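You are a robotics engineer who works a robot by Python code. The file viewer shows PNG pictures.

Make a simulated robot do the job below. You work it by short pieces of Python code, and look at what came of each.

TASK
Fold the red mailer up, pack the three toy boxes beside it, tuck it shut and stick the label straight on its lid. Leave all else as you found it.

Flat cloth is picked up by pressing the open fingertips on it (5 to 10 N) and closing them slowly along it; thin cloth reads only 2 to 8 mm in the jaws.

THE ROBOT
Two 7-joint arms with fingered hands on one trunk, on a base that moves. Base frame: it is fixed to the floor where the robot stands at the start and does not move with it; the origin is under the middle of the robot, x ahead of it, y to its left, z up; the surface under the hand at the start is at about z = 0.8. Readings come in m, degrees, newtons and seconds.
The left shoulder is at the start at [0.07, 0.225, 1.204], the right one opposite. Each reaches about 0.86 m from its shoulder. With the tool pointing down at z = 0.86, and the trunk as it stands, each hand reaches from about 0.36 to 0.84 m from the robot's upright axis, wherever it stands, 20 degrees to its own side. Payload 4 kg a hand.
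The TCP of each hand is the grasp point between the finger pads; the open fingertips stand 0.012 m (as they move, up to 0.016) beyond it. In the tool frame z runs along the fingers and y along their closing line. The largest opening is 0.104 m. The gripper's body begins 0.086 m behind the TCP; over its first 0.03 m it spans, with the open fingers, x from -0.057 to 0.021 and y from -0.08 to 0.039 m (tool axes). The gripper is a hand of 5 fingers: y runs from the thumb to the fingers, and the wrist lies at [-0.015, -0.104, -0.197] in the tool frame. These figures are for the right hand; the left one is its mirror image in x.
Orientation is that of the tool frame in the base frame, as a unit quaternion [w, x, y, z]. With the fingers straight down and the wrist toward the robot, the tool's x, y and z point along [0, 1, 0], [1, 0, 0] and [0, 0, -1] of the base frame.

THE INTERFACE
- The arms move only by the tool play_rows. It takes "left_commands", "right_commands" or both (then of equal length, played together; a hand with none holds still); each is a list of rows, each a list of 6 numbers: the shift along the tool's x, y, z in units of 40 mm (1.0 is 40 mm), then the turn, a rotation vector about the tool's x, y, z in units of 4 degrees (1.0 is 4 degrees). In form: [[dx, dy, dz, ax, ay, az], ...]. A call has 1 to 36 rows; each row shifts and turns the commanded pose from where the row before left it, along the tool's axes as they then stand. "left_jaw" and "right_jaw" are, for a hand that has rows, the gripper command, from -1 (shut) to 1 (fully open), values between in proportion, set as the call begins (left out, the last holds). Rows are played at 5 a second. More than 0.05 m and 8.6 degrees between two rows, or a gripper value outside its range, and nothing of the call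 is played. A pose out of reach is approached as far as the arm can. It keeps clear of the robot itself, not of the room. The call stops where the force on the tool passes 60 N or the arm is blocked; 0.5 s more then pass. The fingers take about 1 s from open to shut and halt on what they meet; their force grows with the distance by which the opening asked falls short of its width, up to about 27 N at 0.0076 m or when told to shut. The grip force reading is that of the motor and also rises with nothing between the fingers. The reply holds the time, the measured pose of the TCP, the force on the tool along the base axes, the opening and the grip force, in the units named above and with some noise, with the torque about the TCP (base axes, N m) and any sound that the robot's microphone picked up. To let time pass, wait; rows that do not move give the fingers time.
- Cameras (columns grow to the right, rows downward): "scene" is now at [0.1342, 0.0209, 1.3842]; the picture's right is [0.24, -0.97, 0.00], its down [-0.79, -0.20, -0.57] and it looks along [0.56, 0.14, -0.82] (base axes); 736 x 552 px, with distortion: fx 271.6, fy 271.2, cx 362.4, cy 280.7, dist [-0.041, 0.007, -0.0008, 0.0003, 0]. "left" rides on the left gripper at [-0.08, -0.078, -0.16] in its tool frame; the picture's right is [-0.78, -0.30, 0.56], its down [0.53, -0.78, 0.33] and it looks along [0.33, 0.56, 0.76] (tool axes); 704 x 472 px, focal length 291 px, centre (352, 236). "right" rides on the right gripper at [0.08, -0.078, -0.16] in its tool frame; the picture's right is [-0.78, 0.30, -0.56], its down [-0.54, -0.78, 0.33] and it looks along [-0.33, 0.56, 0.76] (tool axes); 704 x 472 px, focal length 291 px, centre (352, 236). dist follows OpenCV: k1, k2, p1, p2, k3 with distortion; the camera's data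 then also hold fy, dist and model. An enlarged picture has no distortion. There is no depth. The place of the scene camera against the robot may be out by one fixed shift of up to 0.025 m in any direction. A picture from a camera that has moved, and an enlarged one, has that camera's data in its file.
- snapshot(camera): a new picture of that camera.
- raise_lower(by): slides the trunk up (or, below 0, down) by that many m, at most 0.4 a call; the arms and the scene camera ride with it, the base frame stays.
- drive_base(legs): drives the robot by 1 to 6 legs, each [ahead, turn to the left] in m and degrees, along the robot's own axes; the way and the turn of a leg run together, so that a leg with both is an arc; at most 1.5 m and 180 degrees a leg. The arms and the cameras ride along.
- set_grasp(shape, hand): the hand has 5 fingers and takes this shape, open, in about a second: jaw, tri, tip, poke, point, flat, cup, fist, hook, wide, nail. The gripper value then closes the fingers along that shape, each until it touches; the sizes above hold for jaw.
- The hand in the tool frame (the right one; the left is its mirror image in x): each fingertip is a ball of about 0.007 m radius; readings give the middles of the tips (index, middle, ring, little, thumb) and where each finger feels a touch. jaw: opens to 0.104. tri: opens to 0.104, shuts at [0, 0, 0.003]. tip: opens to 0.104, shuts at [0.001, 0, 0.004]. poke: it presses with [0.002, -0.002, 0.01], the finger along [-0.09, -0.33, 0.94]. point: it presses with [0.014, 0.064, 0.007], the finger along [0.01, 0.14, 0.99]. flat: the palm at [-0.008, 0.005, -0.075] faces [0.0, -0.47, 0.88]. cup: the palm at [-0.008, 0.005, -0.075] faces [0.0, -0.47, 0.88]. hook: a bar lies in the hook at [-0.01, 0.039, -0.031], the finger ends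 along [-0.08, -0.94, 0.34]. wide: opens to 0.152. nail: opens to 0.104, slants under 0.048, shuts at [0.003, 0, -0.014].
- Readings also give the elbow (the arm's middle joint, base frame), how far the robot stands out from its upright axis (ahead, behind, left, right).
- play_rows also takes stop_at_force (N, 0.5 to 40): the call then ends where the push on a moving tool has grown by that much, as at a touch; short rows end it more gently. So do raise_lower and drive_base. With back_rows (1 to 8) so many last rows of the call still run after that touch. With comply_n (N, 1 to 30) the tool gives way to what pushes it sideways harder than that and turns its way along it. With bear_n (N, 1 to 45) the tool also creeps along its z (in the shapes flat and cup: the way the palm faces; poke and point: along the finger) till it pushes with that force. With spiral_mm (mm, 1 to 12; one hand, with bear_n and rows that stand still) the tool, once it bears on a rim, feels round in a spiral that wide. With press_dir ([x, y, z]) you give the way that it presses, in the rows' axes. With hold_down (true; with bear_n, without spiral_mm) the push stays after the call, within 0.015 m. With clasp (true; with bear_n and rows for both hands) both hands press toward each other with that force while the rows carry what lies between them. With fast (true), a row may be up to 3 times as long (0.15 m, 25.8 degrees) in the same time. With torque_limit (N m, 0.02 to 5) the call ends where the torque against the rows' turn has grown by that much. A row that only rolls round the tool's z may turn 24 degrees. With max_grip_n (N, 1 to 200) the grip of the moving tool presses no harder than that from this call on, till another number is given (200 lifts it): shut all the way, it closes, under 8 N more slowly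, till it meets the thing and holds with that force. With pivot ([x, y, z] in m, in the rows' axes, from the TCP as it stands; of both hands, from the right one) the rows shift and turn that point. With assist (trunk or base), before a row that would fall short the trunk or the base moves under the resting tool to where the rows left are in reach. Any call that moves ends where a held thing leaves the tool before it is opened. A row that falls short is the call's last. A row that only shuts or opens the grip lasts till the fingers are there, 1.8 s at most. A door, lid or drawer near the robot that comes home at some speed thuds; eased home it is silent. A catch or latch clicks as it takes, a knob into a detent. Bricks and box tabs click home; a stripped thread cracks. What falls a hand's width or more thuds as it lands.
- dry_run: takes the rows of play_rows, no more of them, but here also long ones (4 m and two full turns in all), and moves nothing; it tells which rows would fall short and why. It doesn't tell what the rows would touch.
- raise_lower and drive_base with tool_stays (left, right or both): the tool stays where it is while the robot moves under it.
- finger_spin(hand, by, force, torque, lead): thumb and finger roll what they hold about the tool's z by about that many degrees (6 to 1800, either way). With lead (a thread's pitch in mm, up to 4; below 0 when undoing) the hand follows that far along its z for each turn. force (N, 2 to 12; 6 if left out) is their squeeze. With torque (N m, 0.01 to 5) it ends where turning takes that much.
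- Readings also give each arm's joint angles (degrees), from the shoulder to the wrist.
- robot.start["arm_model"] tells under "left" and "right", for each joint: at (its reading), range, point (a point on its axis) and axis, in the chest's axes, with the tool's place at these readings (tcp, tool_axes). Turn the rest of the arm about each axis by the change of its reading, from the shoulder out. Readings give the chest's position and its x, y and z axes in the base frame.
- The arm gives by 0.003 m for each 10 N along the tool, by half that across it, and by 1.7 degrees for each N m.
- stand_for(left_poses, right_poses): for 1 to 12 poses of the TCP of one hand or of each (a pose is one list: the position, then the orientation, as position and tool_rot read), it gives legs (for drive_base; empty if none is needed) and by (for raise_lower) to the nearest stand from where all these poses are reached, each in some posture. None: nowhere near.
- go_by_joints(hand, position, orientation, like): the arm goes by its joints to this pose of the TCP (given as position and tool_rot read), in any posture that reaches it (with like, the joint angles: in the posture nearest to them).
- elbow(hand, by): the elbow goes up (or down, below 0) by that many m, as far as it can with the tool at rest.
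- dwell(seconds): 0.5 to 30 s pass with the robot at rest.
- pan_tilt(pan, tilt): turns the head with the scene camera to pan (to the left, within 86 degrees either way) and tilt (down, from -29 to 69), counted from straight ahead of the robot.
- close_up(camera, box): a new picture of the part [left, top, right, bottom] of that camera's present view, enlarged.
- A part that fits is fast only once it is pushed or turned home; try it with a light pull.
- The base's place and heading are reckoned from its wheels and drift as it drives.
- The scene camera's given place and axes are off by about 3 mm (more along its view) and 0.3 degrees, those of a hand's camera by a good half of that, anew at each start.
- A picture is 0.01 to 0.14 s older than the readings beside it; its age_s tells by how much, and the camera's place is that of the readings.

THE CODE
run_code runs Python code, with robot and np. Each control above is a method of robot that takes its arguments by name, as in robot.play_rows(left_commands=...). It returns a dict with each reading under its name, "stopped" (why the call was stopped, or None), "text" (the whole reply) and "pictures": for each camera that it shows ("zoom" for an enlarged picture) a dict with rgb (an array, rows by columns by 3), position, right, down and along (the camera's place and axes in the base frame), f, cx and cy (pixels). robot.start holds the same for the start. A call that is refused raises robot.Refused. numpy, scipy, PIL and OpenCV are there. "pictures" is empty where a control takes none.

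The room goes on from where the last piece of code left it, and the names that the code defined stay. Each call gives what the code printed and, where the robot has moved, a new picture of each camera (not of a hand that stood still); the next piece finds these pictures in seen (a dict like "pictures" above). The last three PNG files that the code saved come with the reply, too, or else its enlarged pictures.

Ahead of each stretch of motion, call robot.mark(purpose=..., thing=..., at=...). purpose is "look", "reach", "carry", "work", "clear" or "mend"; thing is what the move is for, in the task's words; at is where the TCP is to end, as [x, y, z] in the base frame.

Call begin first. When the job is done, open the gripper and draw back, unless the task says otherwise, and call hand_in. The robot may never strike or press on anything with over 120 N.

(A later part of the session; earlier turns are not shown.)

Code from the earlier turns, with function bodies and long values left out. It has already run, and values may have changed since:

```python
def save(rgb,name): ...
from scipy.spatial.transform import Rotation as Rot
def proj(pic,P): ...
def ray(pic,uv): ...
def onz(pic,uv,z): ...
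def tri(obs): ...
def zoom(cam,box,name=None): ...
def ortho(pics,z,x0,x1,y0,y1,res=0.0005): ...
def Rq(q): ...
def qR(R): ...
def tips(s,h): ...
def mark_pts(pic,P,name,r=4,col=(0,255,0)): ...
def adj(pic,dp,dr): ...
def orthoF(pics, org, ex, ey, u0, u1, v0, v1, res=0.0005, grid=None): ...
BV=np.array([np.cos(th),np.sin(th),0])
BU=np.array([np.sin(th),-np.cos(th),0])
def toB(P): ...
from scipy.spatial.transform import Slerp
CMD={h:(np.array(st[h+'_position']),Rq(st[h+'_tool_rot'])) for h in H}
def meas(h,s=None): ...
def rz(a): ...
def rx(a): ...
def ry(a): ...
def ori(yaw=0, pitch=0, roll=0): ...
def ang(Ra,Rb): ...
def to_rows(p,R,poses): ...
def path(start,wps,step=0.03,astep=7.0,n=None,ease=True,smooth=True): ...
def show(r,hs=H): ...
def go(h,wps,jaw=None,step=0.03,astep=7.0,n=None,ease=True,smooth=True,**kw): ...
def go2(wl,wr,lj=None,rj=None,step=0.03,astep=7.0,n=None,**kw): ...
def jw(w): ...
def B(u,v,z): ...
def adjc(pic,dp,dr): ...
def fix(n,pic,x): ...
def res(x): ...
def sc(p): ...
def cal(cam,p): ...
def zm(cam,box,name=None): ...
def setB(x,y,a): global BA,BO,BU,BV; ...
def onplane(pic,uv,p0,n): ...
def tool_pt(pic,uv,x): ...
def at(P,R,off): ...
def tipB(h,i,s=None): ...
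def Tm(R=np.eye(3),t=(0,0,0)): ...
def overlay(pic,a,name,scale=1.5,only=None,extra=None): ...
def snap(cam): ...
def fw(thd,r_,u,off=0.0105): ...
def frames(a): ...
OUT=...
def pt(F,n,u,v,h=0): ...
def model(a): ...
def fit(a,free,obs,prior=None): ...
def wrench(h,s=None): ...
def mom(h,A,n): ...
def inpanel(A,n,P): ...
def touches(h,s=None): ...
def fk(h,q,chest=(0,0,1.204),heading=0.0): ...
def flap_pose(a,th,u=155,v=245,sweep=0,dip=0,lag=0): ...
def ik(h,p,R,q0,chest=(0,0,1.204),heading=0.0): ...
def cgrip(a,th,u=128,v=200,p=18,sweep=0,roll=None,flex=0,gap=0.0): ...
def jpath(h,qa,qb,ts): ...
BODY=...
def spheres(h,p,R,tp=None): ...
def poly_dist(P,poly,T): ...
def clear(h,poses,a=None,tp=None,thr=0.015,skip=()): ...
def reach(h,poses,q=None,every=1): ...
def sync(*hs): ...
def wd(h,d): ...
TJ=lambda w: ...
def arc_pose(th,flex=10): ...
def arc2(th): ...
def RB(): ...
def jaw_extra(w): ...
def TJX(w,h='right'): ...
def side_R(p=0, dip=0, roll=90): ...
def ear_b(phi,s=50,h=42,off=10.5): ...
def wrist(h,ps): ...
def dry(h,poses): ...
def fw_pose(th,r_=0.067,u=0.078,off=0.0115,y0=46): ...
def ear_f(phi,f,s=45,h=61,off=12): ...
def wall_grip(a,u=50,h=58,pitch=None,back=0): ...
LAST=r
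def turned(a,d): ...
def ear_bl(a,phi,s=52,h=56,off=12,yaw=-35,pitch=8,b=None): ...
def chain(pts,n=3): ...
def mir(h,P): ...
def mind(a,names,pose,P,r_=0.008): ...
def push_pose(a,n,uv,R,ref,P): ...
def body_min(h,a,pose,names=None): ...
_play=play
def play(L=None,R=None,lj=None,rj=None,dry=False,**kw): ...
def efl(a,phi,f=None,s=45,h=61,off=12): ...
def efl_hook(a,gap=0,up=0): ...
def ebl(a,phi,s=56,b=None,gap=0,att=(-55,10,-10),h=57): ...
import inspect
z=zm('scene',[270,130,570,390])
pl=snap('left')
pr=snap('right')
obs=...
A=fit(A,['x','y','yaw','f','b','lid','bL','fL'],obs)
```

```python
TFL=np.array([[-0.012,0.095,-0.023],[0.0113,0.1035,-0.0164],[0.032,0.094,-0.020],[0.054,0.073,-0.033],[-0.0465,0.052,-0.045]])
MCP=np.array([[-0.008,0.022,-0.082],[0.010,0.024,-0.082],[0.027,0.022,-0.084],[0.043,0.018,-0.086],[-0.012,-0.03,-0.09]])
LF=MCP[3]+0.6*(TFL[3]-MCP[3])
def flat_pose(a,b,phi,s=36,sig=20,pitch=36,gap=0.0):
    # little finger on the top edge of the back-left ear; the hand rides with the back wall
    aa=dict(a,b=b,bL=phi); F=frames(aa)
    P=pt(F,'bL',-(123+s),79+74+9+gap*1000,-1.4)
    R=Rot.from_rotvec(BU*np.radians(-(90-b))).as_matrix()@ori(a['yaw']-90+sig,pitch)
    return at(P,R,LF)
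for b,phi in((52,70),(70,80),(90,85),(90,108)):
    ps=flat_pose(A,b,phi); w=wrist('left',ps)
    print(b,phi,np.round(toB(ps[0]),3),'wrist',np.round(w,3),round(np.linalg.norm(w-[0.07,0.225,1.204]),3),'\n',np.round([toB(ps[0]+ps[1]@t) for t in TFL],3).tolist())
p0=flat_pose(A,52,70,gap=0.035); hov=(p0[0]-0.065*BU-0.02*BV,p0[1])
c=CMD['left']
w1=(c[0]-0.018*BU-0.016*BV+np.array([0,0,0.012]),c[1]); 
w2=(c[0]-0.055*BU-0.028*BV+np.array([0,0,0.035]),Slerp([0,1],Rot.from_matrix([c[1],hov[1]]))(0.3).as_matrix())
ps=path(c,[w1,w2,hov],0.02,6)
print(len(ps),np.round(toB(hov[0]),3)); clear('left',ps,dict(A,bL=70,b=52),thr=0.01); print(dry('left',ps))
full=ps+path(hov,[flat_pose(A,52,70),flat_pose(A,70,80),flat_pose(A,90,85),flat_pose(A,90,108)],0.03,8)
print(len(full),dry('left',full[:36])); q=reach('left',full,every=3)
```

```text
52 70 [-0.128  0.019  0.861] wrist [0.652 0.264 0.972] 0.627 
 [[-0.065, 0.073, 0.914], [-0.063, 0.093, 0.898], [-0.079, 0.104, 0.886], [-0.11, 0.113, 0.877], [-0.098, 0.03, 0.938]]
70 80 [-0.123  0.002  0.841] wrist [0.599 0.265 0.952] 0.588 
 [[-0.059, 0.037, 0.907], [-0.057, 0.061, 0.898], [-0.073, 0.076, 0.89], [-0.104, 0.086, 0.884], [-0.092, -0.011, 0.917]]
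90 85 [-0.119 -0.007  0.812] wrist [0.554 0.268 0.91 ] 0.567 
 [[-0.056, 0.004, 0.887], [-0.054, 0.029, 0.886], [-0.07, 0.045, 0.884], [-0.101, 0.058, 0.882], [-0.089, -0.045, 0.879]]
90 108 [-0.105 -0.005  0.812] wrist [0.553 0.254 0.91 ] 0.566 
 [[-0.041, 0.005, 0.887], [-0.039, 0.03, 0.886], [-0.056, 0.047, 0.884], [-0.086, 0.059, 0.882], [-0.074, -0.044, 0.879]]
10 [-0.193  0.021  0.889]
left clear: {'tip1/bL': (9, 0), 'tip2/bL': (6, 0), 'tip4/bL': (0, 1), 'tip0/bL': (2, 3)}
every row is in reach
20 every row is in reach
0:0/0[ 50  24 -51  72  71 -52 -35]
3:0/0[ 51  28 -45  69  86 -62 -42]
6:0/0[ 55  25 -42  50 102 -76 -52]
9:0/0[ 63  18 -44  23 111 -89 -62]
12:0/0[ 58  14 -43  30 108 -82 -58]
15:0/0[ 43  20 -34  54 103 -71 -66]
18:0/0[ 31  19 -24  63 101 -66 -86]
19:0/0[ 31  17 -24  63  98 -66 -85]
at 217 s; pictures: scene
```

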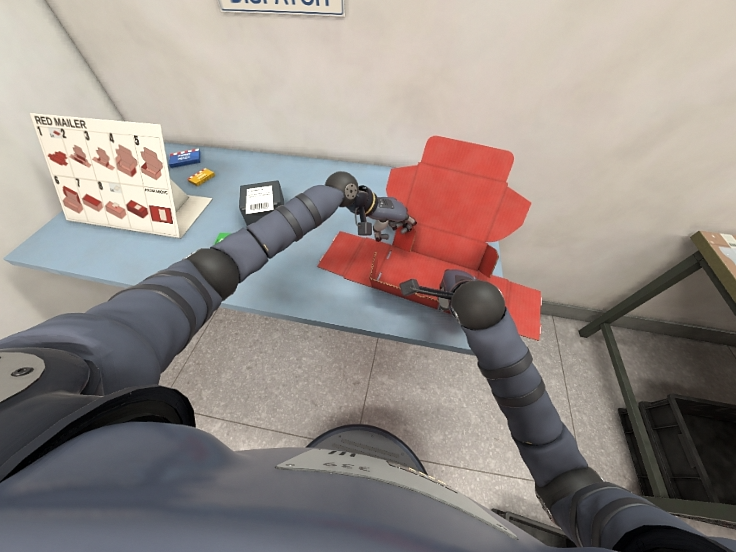

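```python
p0=flat_pose(A,54,70,sig=28,gap=0.035); hov=(p0[0]-0.06*BU-0.03*BV,p0[1])
w1=(c[0]-0.02*BU-0.016*BV+np.array([0,0,0.014]),c[1])
w2=(c[0]-0.058*BU-0.03*BV+np.array([0,0,0.036]),Slerp([0,1],Rot.from_matrix([c[1],hov[1]]))(0.3).as_matrix())
ps=path(c,[w1,w2,hov],0.018,6)
print(dry('left',ps),wrist('left',hov))
robot.mark(purpose='reach',thing='left ears of the red mailer',at=[float(x) for x in hov[0]])
r=play(L=ps)
r=robot.set_grasp(shape='flat',hand='left'); LAST=r; show(r)
z=zm('scene',[270,130,570,390]); overlay(z,dict(A,bL=70,b=52),'a.png')
```

```text
every row is in reach [0.6226 0.3119 1.0135]
t 219.4 stopped: None
  left [0.6041 0.1295 0.8864] err [-0.6  0.5 -0.3] 0.2 F [-0.3, 0.3, 0.2] w 0.0324 g 0.1
  right [ 0.4706 -0.0861  0.8511] err [0.7 0.3 1. ] 1.1 F [0.5, -2.1, 9.8] w 0.0004 g 27.3
  | right_touch: [[0.0069, -0.0009, 0.0042], [-0.0112, -0.003, 0.004], [-0.0257, -0.0058, -0.0003], -, [0.0002, -0.0058, 0.0002]]
t 220.3 stopped: None
  left [0.6041 0.1295 0.8863] err [-0.6  0.5 -0.4] 0.3 F [0.0, 0.1, 0.1] w 0.0959 g 0.1
  right [ 0.4706 -0.0862  0.851 ] err [0.7 0.2 0.9] 1.1 F [-0.6, -1.7, 10.5] w 0.0004 g 26.8
  | right_touch: [[0.0061, -0.0014, 0.0043], [-0.0115, -0.0032, 0.0042], [-0.026, -0.0061, -0.0008], -, [0.0, -0.0061, -0.0002]]
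at 220 s; pictures: scene, left, a.png
```

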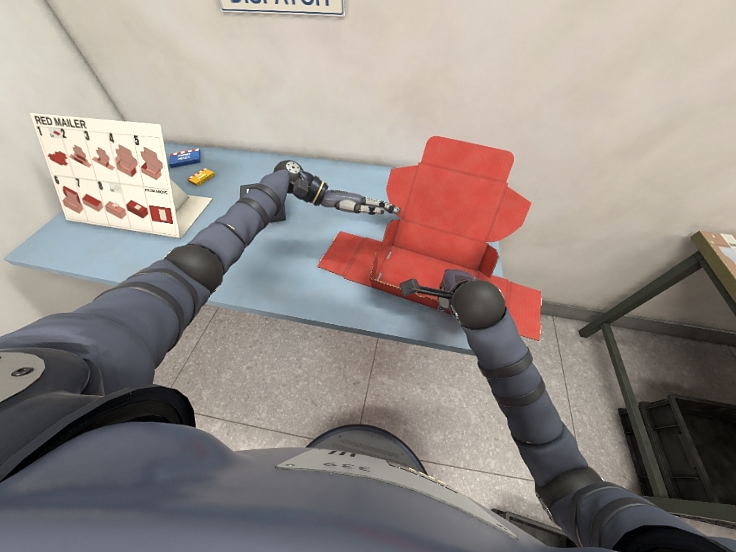

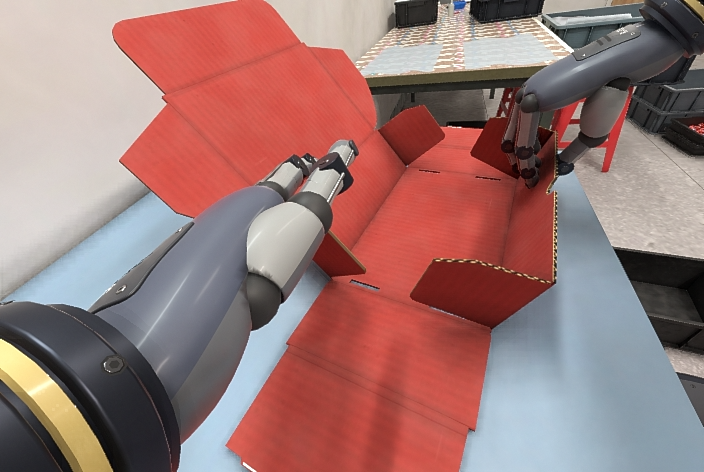

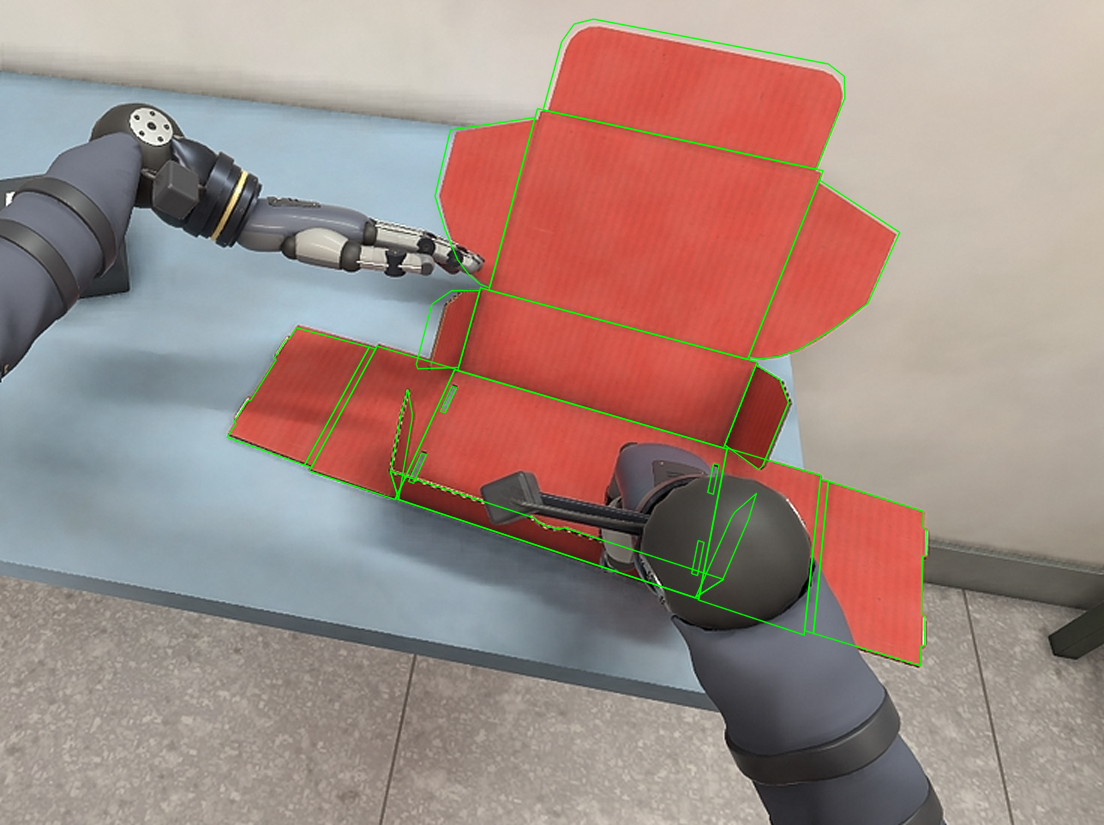

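```python
pl=snap('left'); pr=snap('right')
print(LAST['left_fingertips'])
obs=[(z,1.5,(297,326),('iL',-287.5,74)),(z,1.5,(229,435),('iL',-287.5,-74)),(z,1.5,(923,511),('iR',287.5,74)),(z,1.5,(919,665),('iR',287.5,-74)),
(z,1.5,(392,472),('f',-123,-157.5)),(z,1.5,(541,112),('lid',-115,312)),(z,1.5,(820,172),('lid',115,312)),(z,1.5,(753,360),('b',123,157.5)),(z,1.5,(431,360),('bL',-198,84)),(pl,1,(365,274),('bL',-198,84)),(pl,1,(432,260),('fL',-198,-139)),(pl,1,(556,281),('f',-123,-157.5)),(pl,1,(445,137),('bR',198,84)),(pl,1,(470,153),('fR',198,-84)),(pl,1,(163,97),('lid',-115,312))]
A=fit(A,['x','y','yaw','f','b','lid','bL','fL','bR','fR'],obs); setB(A['x'],A['y'],A['yaw'])
p,R=meas('left')
ex=np.array([p+R@t for t in np.r_[np.array(LAST['left_fingertips']),MCP,[LF]]])
z2=zm('scene',[280,150,420,255]); overlay(z2,A,'a.png',extra=ex); overlay(pl,A,'b.png',extra=ex); overlay(pr,A,'c.png',extra=ex)
```

```text
[[-0.011, 0.0935, -0.0232], [0.0101, 0.1026, -0.0167], [0.0318, 0.0902, -0.016], [0.0562, 0.0678, -0.028], [-0.047, 0.0542, -0.0475]]
{'x': 0.5715, 'y': -0.0497, 'z': 0.803, 'yaw': -8.2, 'f': 70.3, 'fR': 81.3, 'tx': 0, 'ty': 0, 'b': 50.1, 'oR': 0, 'lid': 0.9, 'dR': 1.9, 'bR': 83.8, 'fL': 78.1, 'bL': 75.7}
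[0.3 1.3 0.2 1.1 2.2 1.  0.3 2.8 5.8 2.8 1.6 1.2 0.5 1.1 1.3]
at 221 s; pictures: a.png, b.png, c.png
```

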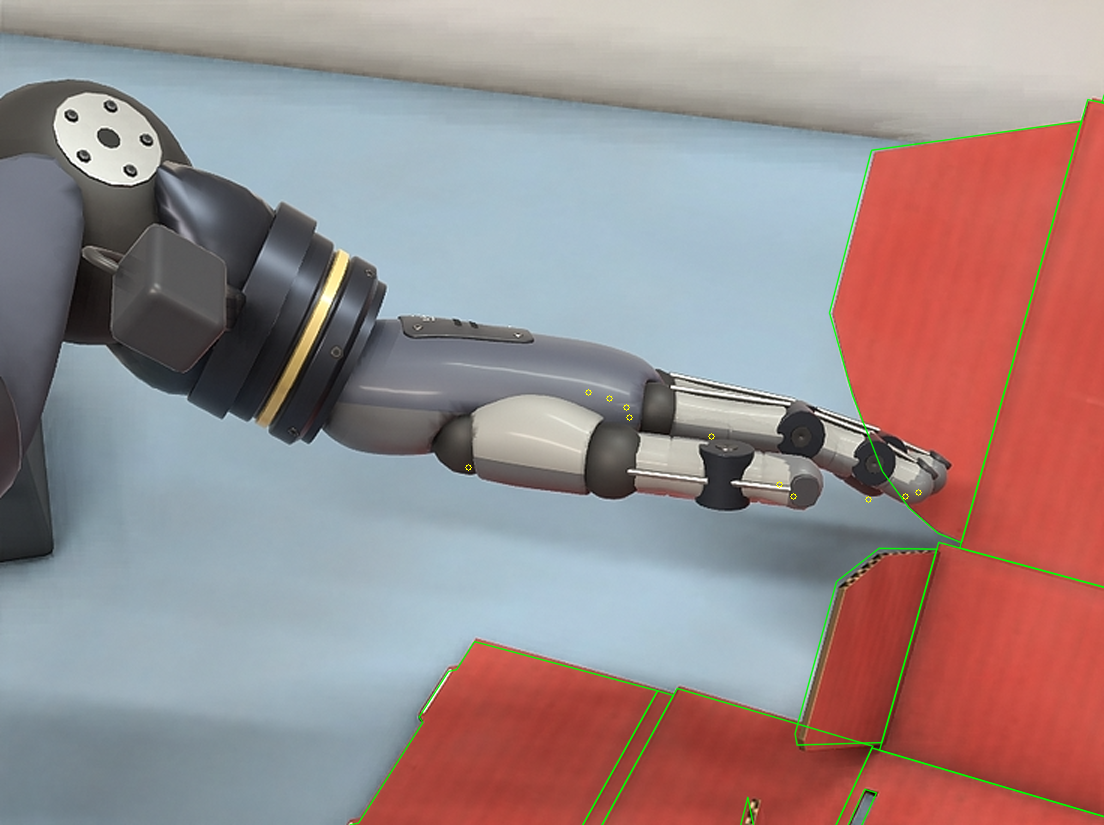

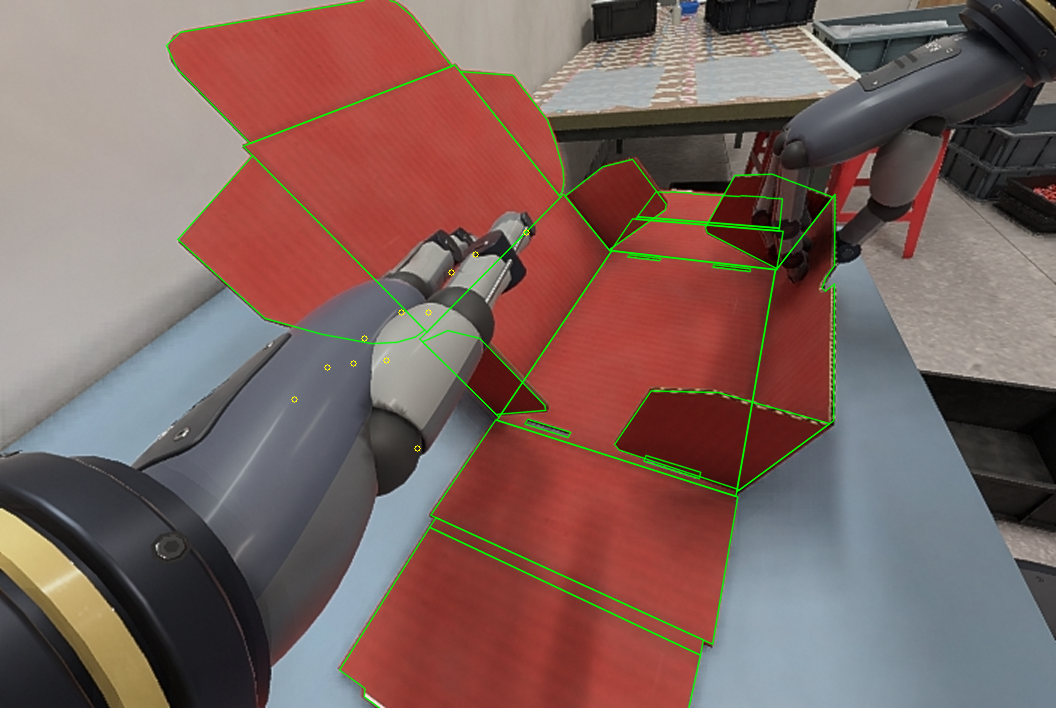

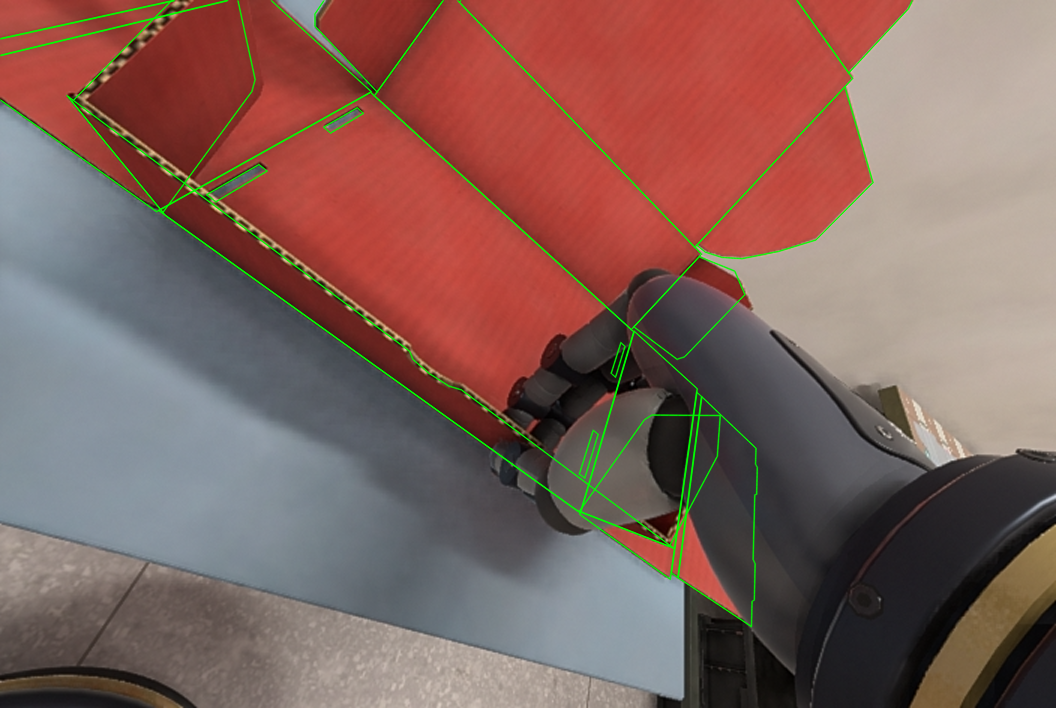

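```python
S=lambda uv:((uv[0]+.5)/1.5-.5,(uv[1]+.5)/1.5-.5)
dn=np.array([0,-0.47,0.88]);dn/=np.linalg.norm(dn); dd=np.array([0,dn[2],-dn[1]])
def xdn(P): t=R.T@(P-p); return np.round([t[0],t@dd,t@dn],4)
for nme,a,b in(('cmc',(462,443),(393,448)),('mcp',(613,460),(466,318)),('ip',(727,475),(500,262)),('tip',(797,483),(518,230))):
    P,e=tri([(z2,S(a)),(pl,S(b))]); print(nme,xdn(P),e)
for nme,a in(('mcp',(655,405)),('pip',(802,433)),('dip',(874,463)),('tip',(910,485)),('under prox',(720,440)),('under mid',(835,468))):
    print('idx',nme,xdn(onplane(z2,S(a),p+R@np.array([-0.009,0,0]),R[:,0])))
print([xdn(t) for t in tips(LAST,'left')])
print('view dir',np.round(xdn(p+ray(z2,S((720,440)))[1]),2))
```

```text
cmc [-0.0103 -0.0714 -0.0714] [0.0009, 0.0009]
mcp [-0.0259 -0.0268 -0.0714] [0.0007, 0.0007]
ip [-0.0361  0.0067 -0.0703] [0.0008, 0.0008]
tip [-0.0446  0.0265 -0.0707] [0.0005, 0.0005]
idx mcp [-0.009  -0.0119 -0.0872]
idx pip [-0.009   0.0358 -0.0818]
idx dip [-0.009   0.0604 -0.074 ]
idx tip [-0.009   0.0732 -0.0679]
idx under prox [-0.009   0.0097 -0.078 ]
idx under mid [-0.009   0.0478 -0.0717]
[array([-0.011 ,  0.0715, -0.0645]), array([ 0.0101,  0.0826, -0.0631]), array([ 0.0318,  0.072 , -0.0566]), array([ 0.0562,  0.0466, -0.0566]), array([-0.047 ,  0.0254, -0.0674])]
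view dir [0.97 0.21 0.12]
at 221 s; pictures: none, as the robot has not moved
```

```python
def T3(x,d,n): return np.array([x,0,0])+d*dd+n*dn
FLATJ={'idx':([T3(-0.008,-0.012,-0.084),T3(-0.010,0.036,-0.078),T3(-0.0105,0.06,-0.0705),T3(-0.011,0.0715,-0.0645)],[.010,.0085,.0075,.007]),
 'mid':([T3(0.010,-0.008,-0.084),T3(0.010,0.043,-0.078),T3(0.010,0.07,-0.0695),T3(0.0101,0.0826,-0.0631)],[.010,.0085,.0075,.007]),
 'ring':([T3(0.026,-0.013,-0.083),T3(0.029,0.034,-0.076),T3(0.031,0.06,-0.065),T3(0.0318,0.072,-0.058)],[.010,.0085,.0075,.007]),
 'lit':([T3(0.042,-0.024,-0.082),T3(0.049,0.013,-0.074),T3(0.054,0.035,-0.064),T3(0.0562,0.0466,-0.058)],[.009,.008,.007,.0065]),
 'thb':([T3(-0.0103,-0.0714,-0.068),T3(-0.026,-0.027,-0.068),T3(-0.037,0.0067,-0.067),T3(-0.047,0.0254,-0.0674)],[.014,.012,.0095,.008])}
def caps(J,k=6):
    o=[]
    for nme,(P,r_) in J.items():
        for i in range(len(P)-1):
            for t in np.linspace(0,1,k,endpoint=(i==len(P)-2)): o.append((nme,P[i]*(1-t)+P[i+1]*t,r_[i]*(1-t)+r_[i+1]*t))
    return o
def cdist(a,pose,C,names,thr=0.012):
    PP,F=model(a); o={}
    for nme,c,r_ in C:
        for n in names:
            d=poly_dist(pose[0]+pose[1]@c,PP[n],F[n])-r_
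            if d<thr and d<o.get((nme,n),9): o[(nme,n)]=d
    return {'%s/%s'%k:round(v*1000,1) for k,v in o.items()}
CFL=caps(FLATJ,10)
LF=T3(0.0485,0.010,-0.0746)
def flat_pose(a,b,phi,s=37,sig=20,pitch=38,roll=11,gap=0.0):
    aa=dict(a,b=b,bL=phi); F=frames(aa)
    P=pt(F,'bL',-(123+s),79+73.8+8+gap*1000,-1.4)
    R=Rot.from_rotvec(BU*np.radians(-roll)).as_matrix()@ori(a['yaw']-90+sig,pitch)
    return at(P,R,LF)
SEQ=[(50,77,70.3,28,35,0.004),(50,77,70.3,28,35,0),(60,79,76,26,29,-.001),(70,81,82,24,23,-.002),(80,83,87,22,17,-.002),(90,85,90,20,11,-.002)]
for b,phi,f,sg,ro,gp in SEQ:
    ps=flat_pose(A,b,phi,sig=sg,roll=ro,gap=gp); w=wrist('left',ps)
    print(b,f,np.round(w,3),round(np.linalg.norm(w-[0.07,0.225,1.204]),3),cdist(dict(A,b=b,bL=phi,f=f),ps,CFL,['b','bL','fL','f','lid','dL']),body_min('left',dict(A,b=b,bL=phi,f=f),ps))
pre=flat_pose(A,50,77,sig=28,roll=35,gap=0.022); pre=(pre[0]-0.012*BU,pre[1])
ps=path(CMD['left'],[pre,flat_pose(A,50,77,sig=28,roll=35,gap=0.003)],0.015,6)
for q_ in ps: print(cdist(A,q_,CFL,['b','bL','fL','f','lid','dL']))
print(dry('left',ps))
```

```text
50 70.3 [0.628 0.239 0.976] 0.603 {'ring/bL': np.float64(8.9), 'lit/bL': np.float64(2.5), 'lit/b': np.float64(3.4), 'lit/lid': np.float64(3.4), 'lit/dL': np.float64(9.0)} (np.float64(0.009221892602973934), 'kn2', 'bL')
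50 70.3 [0.625 0.239 0.973] 0.602 {'ring/bL': np.float64(5.5), 'lit/bL': np.float64(-1.5), 'lit/b': np.float64(3.4), 'lit/lid': np.float64(4.3), 'lit/dL': np.float64(9.8)} (np.float64(0.005646076258543808), 'kn2', 'bL')
60 76 [0.607 0.245 0.962] 0.589 {'ring/bL': np.float64(5.6), 'lit/bL': np.float64(-2.4), 'lit/b': np.float64(5.4), 'lit/lid': np.float64(7.3)} (np.float64(0.007491623697945517), 'kn2', 'bL')
70 82 [0.59  0.25  0.949] 0.58 {'ring/bL': np.float64(5.7), 'lit/bL': np.float64(-3.4), 'lit/b': np.float64(7.5), 'lit/lid': np.float64(10.4)} (np.float64(0.009407323214589352), 'kn2', 'bL')
80 87 [0.575 0.255 0.934] 0.573 {'ring/bL': np.float64(6.6), 'lit/bL': np.float64(-3.4), 'lit/b': np.float64(9.7), 'thb/fL': np.float64(9.2)} (np.float64(0.012154386750509737), 'kn2', 'bL')
90 90 [0.563 0.259 0.918] 0.571 {'ring/bL': np.float64(7.3), 'lit/bL': np.float64(-3.3), 'lit/b': np.float64(12.0), 'thb/fL': np.float64(-3.9)} (np.float64(0.008417134127410457), 'kn1', 'fL')
{}
{}
{}
{'lit/dL': np.float64(10.9)}
{'lit/dL': np.float64(6.1), 'lit/lid': np.float64(7.1)}
{'ring/lid': np.float64(11.7), 'lit/dL': np.float64(2.5), 'lit/lid': np.float64(2.1), 'lit/b': np.float64(11.1)}
{'ring/lid': np.float64(11.9), 'lit/bL': np.float64(7.4), 'lit/lid': np.float64(2.3), 'lit/dL': np.float64(6.1), 'lit/b': np.float64(3.8)}
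{'ring/bL': np.float64(8.4), 'lit/bL': np.float64(1.6), 'lit/b': np.float64(3.2), 'lit/lid': np.float64(3.3), 'lit/dL': np.float64(9.0)}
every row is in reach
at 221 s; pictures: scene
```

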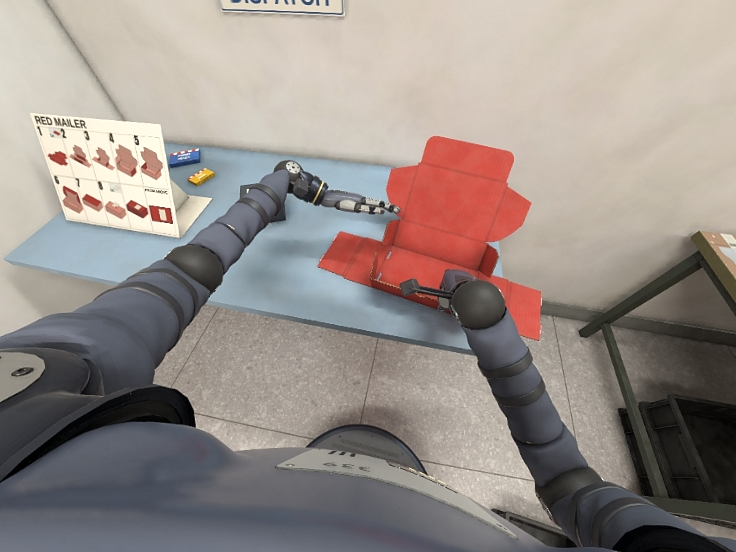

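```python
pre=flat_pose(A,50,77,s=46,sig=26,roll=35,gap=0.022); pre=(pre[0]-0.014*BU,pre[1])
t0=flat_pose(A,50,77,s=41,sig=24,roll=35,gap=0.003)
ps=path(CMD['left'],[pre,t0],0.018,6)
robot.mark(purpose='reach',thing='back-left ear of the red mailer',at=[float(x) for x in t0[0]])
r=play(L=ps)
print(touches('left'))
pR,RR_=meas('right'); CMD['right']=(pR-np.array([0,0,0.0032]),CMD['right'][1]); R0=CMD['right']
f0=A['f']
def rpose(f,lift): 
    return (R0[0]+pt(frames(dict(A,f=f)),'f',50,-129.3)-pt(frames(dict(A,f=f0)),'f',50,-129.3)+np.array([0,0,lift]),R0[1])
Ls=[flat_pose(A,b,np.interp(b,[50,90],[77,85]),s=np.interp(b,[50,90],[41,39]),sig=np.interp(b,[50,90],[24,20]),roll=np.interp(b,[50,90],[35,11]),gap=g) for b,g in((50,0),(53,-.001),(57,-.001),(62,-.001),(67,-.001),(71,-.001),(73,-.001))]
Rs=[rpose(f,l) for f,l in((70.3,0.0005),(71,.001),(73,.0015),(76,.0015),(79,.0015),(81.5,.0015),(83,.0015))]
robot.mark(purpose='work',thing='front and back walls of the red mailer',at=[float(x) for x in Ls[-1][0]])
r=play(L=Ls,R=Rs)
print([None if t is None else np.round(toB(t),3) for t in touches('left')])
a=dict(A,b=73,f=83,bL=82)
z=zm('scene',[270,130,570,390]); overlay(z,a,'a.png'); pl=snap('left'); overlay(pl,a,'b.png'); pr=snap('right'); overlay(pr,a,'c.png')
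```

```text
t 222.4 stopped: None
  left [0.6133 0.0591 0.8576] err [1.5 2.3 1. ] 0.2 F [0.1, 0.3, -0.8] w 0.0959 g 0.0
  right [ 0.4705 -0.0862  0.8511] err [0.6 0.2 1. ] 1.1 F [0.8, -1.0, 10.2] w 0.0004 g 27.3
  | right_touch: [[0.0056, -0.0019, 0.0041], [-0.0103, -0.0025, 0.0054], [-0.0255, -0.0061, -0.0014], -, [-0.0003, -0.0052, -0.0009]]
[None, None, None, None, None]
t 224.2 stopped: None
  left [0.5844 0.0598 0.8375] err [ 0.3  0.6 -0. ] 0.3 F [0.2, -0.1, 2.6] w 0.0959 g 0.0
  right [ 0.4801 -0.0883  0.8544] err [-1.1 -0.6  2.4] 0.6 F [-2.7, -0.5, 8.4] w 0.0 g 27.2
  | left_touch: [-, -, -, [0.0519, 0.0426, -0.0577], -]
  | right_touch: [[0.0054, -0.0017, 0.003], [-0.0104, -0.0042, 0.0028], [-0.0252, -0.006, -0.0018], -, [-0.001, -0.0068, 0.0019]]
[None, None, None, array([-0.131,  0.067,  0.888]), None]
at 224 s; pictures: scene, right, left, a.png, b.png, c.png
```

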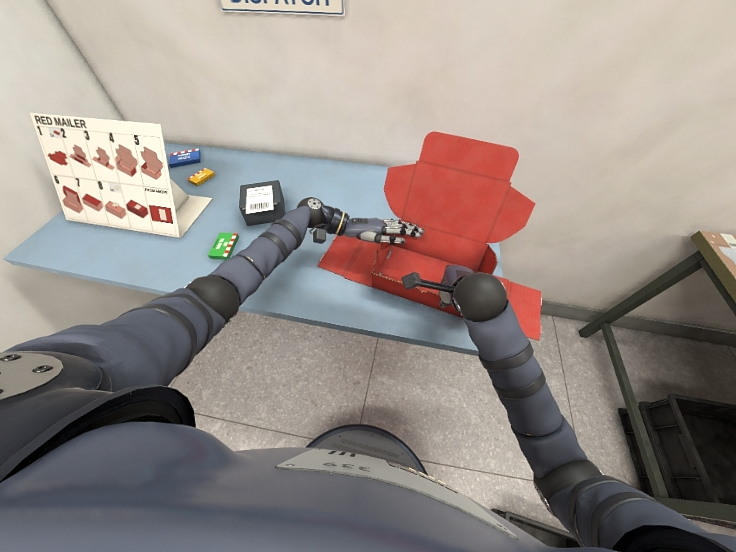

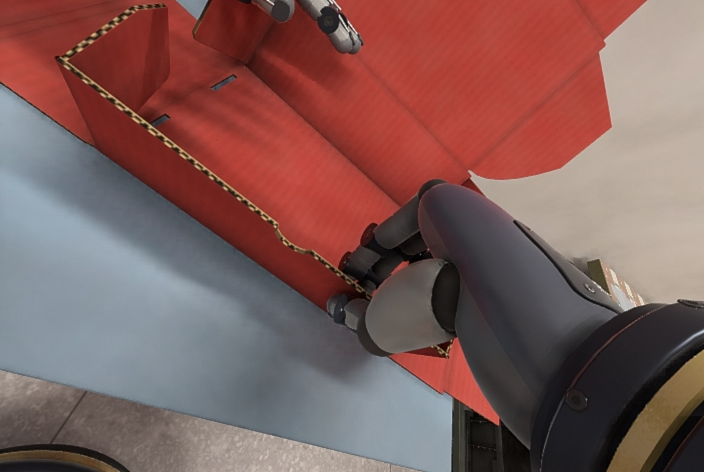

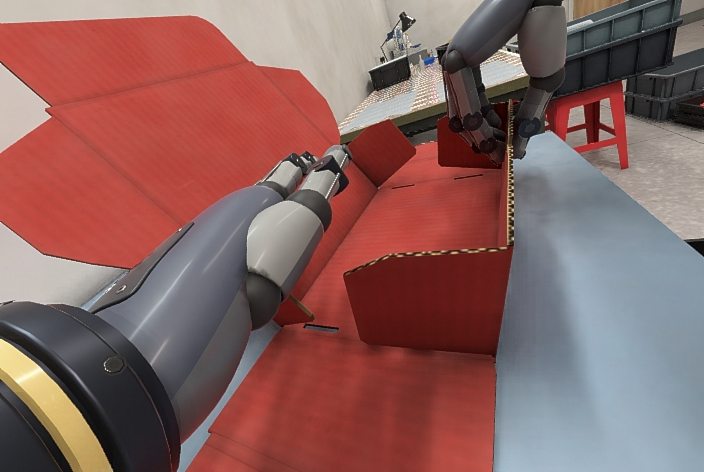

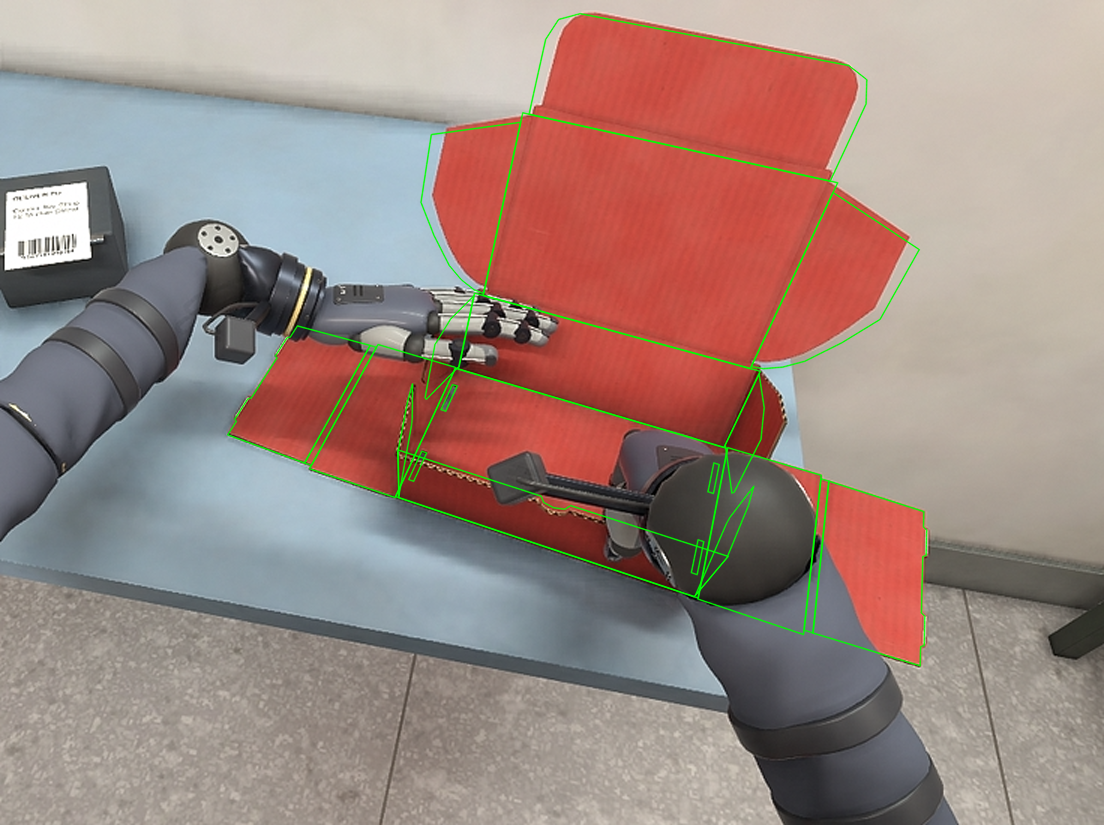

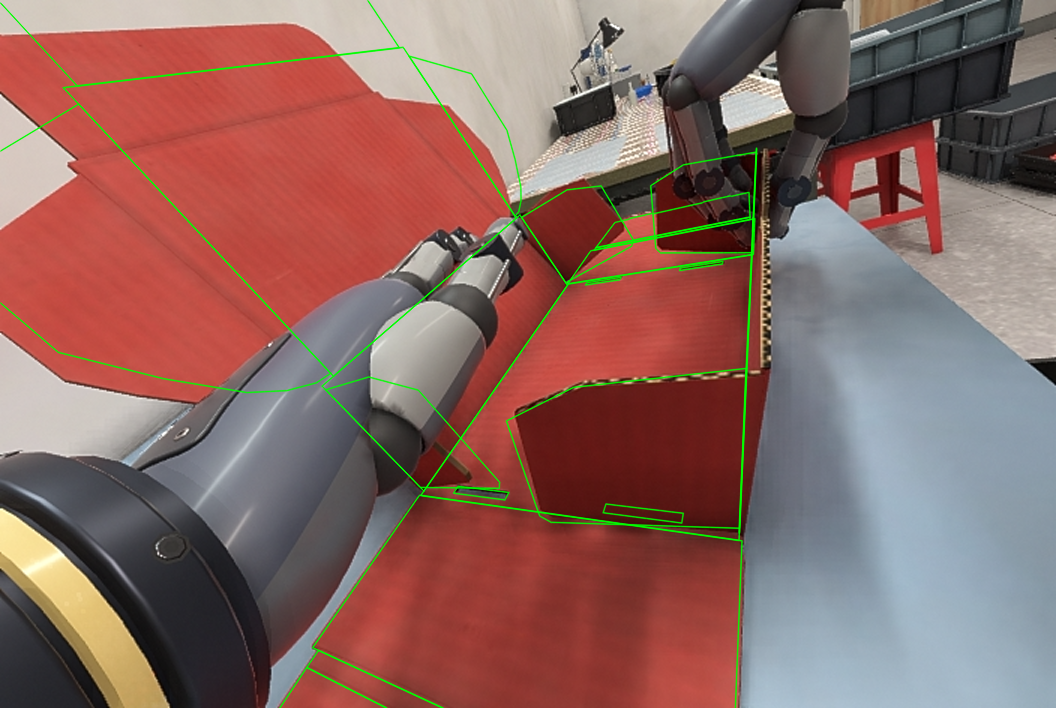

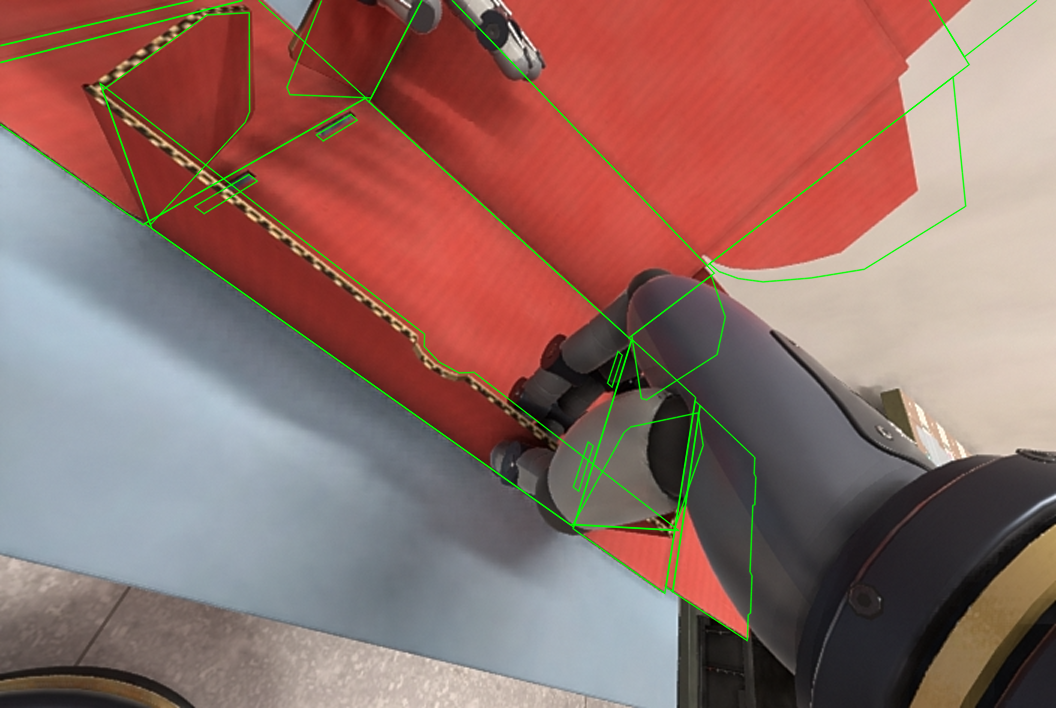

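```python
obs=[(z,1.5,(297,326),('iL',-287.5,74)),(z,1.5,(229,435),('iL',-287.5,-74)),(z,1.5,(923,511),('iR',287.5,74)),(z,1.5,(919,665),('iR',287.5,-74)),
(z,1.5,(398,456),('f',-123,-157.5)),(z,1.5,(535,106),('lid',-115,312)),(z,1.5,(831,171),('lid',115,312)),(z,1.5,(757,366),('b',123,157.5)),(z,1.5,(423,382),('bL',-198,84)),(pl,1.5,(469,481),('bL',-198,84)),(pr,1.5,(291,55),('bL',-198,84)),(pl,1.5,(516,411),('fL',-198,-139)),(pl,1.5,(768,369),('f',-123,-157.5)),(pl,1.5,(624,227),('bR',198,84)),(z,1.5,(786,420),('bR',198,139)),(pl,1.5,(69,163),('lid',-115,312)),(pr,1.5,(88,88),('f',-123,-157.5)),(pr,1.5,(907,66),('lid',115,312))]
A=fit(a,['x','y','yaw','f','b','lid','bL','fL','bR'],obs); setB(A['x'],A['y'],A['yaw'])
print(inpanel(A,'bL',touches('left')[3]),LAST['left_fingertips'],LAST['left_wrist_torque'])
p,R=meas('left'); print(xdn(touches('left')[3]),inpanel(A,'bL',p+R@LF))
print(cdist(A,meas('left'),CFL,['b','bL','fL','f','lid','dL']))
z2=zm('scene',[340,190,460,280]); overlay(z2,A,'a.png',extra=[touches('left')[3]])
```

```text
{'x': 0.5718, 'y': -0.05, 'z': 0.803, 'yaw': -8.2, 'f': 79.3, 'fR': 81.3, 'tx': 0, 'ty': 0, 'b': 62.4, 'oR': 0, 'lid': -1.0, 'dR': 1.9, 'bR': 73.2, 'fL': 78.6, 'bL': 76.6}
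[0.8 1.1 0.6 0.8 1.9 1.  0.8 2.1 1.6 2.8 2.5 2.4 5.3 1.1 0.8 2.2 3.1 2.6]
[-173.6  148.3    3.4] [[-0.0119, 0.0958, -0.0253], [0.0112, 0.1059, -0.0192], [0.0325, 0.0984, -0.0243], [0.0544, 0.0754, -0.036], [-0.0408, 0.057, -0.047]] [-0.02, -0.08, 0.03]
[ 0.0519  0.0104 -0.071 ] [-177.3  151.4    4.6]
{'ring/bL': np.float64(5.2), 'lit/bL': np.float64(-5.4)}
at 224 s; pictures: a.png
```

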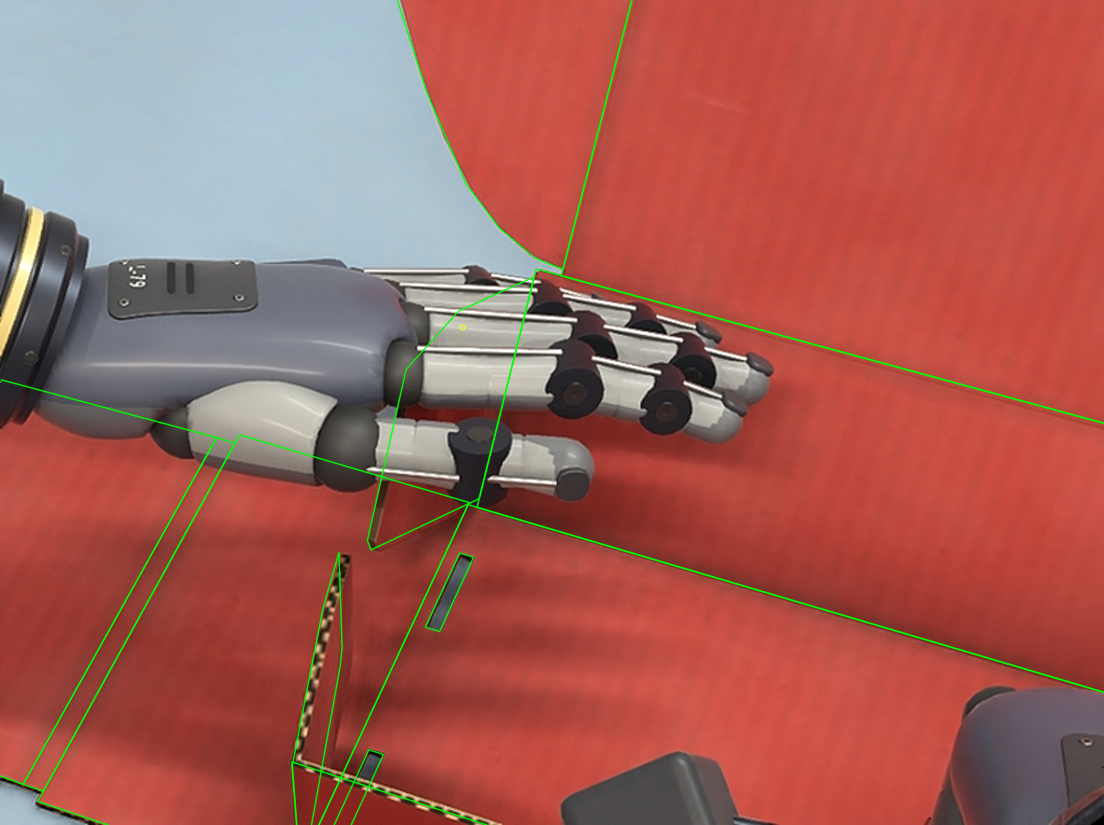

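```python
FLATJ['thb']=([T3(-0.0103,-0.0714,-0.068),T3(-0.023,-0.026,-0.068),T3(-0.033,0.008,-0.068),T3(-0.0408,0.028,-0.068)],[.014,.012,.0095,.008])
FLATJ['lit']=([T3(0.042,-0.024,-0.083),T3(0.0485,0.013,-0.0775),T3(0.0525,0.037,-0.071),T3(0.0544,0.049,-0.066)],[.009,.0075,.007,.0065])
CFL=caps(FLATJ,10); LF=T3(0.048,0.010,-0.078)
print(inpanel(A,'bL',CMD['left'][0]+CMD['left'][1]@LF))
Ls=[]
for b,s,g,ro,sg in((65,51,-.0045,21,21.5),(69,48.5,-.004,20,21),(74,46,-.0035,18.5,21),(79,44,-.003,17,20.5),(84,42,-.003,16,20),(88,41,-.003,15,20),(90,40,-.003,14.5,20)):
    phi=np.interp(b,[62,90],[81,88]); q_=flat_pose(A,b,phi,s=s,sig=sg,roll=ro,gap=g); Ls.append(q_)
    print(b,np.round(toB(q_[0]+q_[1]@LF),4),cdist(dict(A,b=b,bL=phi,f=np.interp(b,[62,90],[79,88])),q_,CFL,['b','bL','fL','f','lid']))
print(np.round(toB(CMD['left'][0]+CMD['left'][1]@LF),4))
Rs=[rpose(f,l) for f,l in((84,.0015),(85.5,.0015),(87.5,.0015),(89.5,.0015),(91,.0015),(92,.0015),(92.5,.0015))]
robot.mark(purpose='work',thing='front and back walls of the red mailer',at=[float(x) for x in Ls[-1][0]])
r=play(L=Ls,R=Rs)
print([None if t is None else np.round(toB(t),3) for t in touches('left')])
a=dict(A,b=88,f=88,bL=85)
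z=zm('scene',[270,130,570,390]); overlay(z,a,'a.png'); pl=snap('left'); overlay(pl,a,'b.png'); pr=snap('right'); overlay(pr,a,'c.png')
```

```text
[-178.   154.3    5.1]
65 [-0.1317  0.0661  0.8943] {'ring/bL': np.float64(3.9), 'lit/bL': np.float64(-4.3)}
69 [-0.1305  0.0621  0.8928] {'ring/bL': np.float64(4.3), 'lit/bL': np.float64(-4.4)}
74 [-0.1292  0.0567  0.8908] {'ring/bL': np.float64(4.8), 'lit/bL': np.float64(-4.0), 'thb/fL': np.float64(9.9)}
79 [-0.128   0.0511  0.8887] {'ring/bL': np.float64(5.2), 'lit/bL': np.float64(-3.7), 'thb/fL': np.float64(4.6)}
84 [-0.127   0.0456  0.8857] {'ring/bL': np.float64(5.3), 'lit/bL': np.float64(-3.7), 'thb/fL': np.float64(-0.5)}
88 [-0.1262  0.0409  0.8832] {'ring/bL': np.float64(5.6), 'lit/bL': np.float64(-3.8), 'thb/fL': np.float64(-3.7)}
90 [-0.1258  0.0391  0.8818] {'ring/bL': np.float64(5.6), 'lit/bL': np.float64(-3.8), 'thb/fL': np.float64(-5.4)}
[-0.1308  0.0654  0.8951]
t 226.1 stopped: None
  left [0.5636 0.0585 0.8206] err [-0.5  0.2  3.9] 1.3 F [-2.8, 1.0, 6.0] w 0.0959 g 0.1
  right [ 0.4879 -0.0894  0.8547] err [-1.6 -0.5  2.4] 0.6 F [-2.8, 0.8, 8.7] w 0.0 g 27.1
  | left_touch: [-, -, -, [0.052, 0.044, -0.0582], -]
  | right_touch: [[0.0062, -0.0012, 0.0023], [-0.0114, -0.004, 0.0021], [-0.0248, -0.0042, -0.0019], -, [-0.0015, -0.0066, 0.0015]]
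[None, None, None, array([-0.125,  0.04 ,  0.88 ]), None]
at 226 s; pictures: scene, right, left, a.png, b.png, c.png
```

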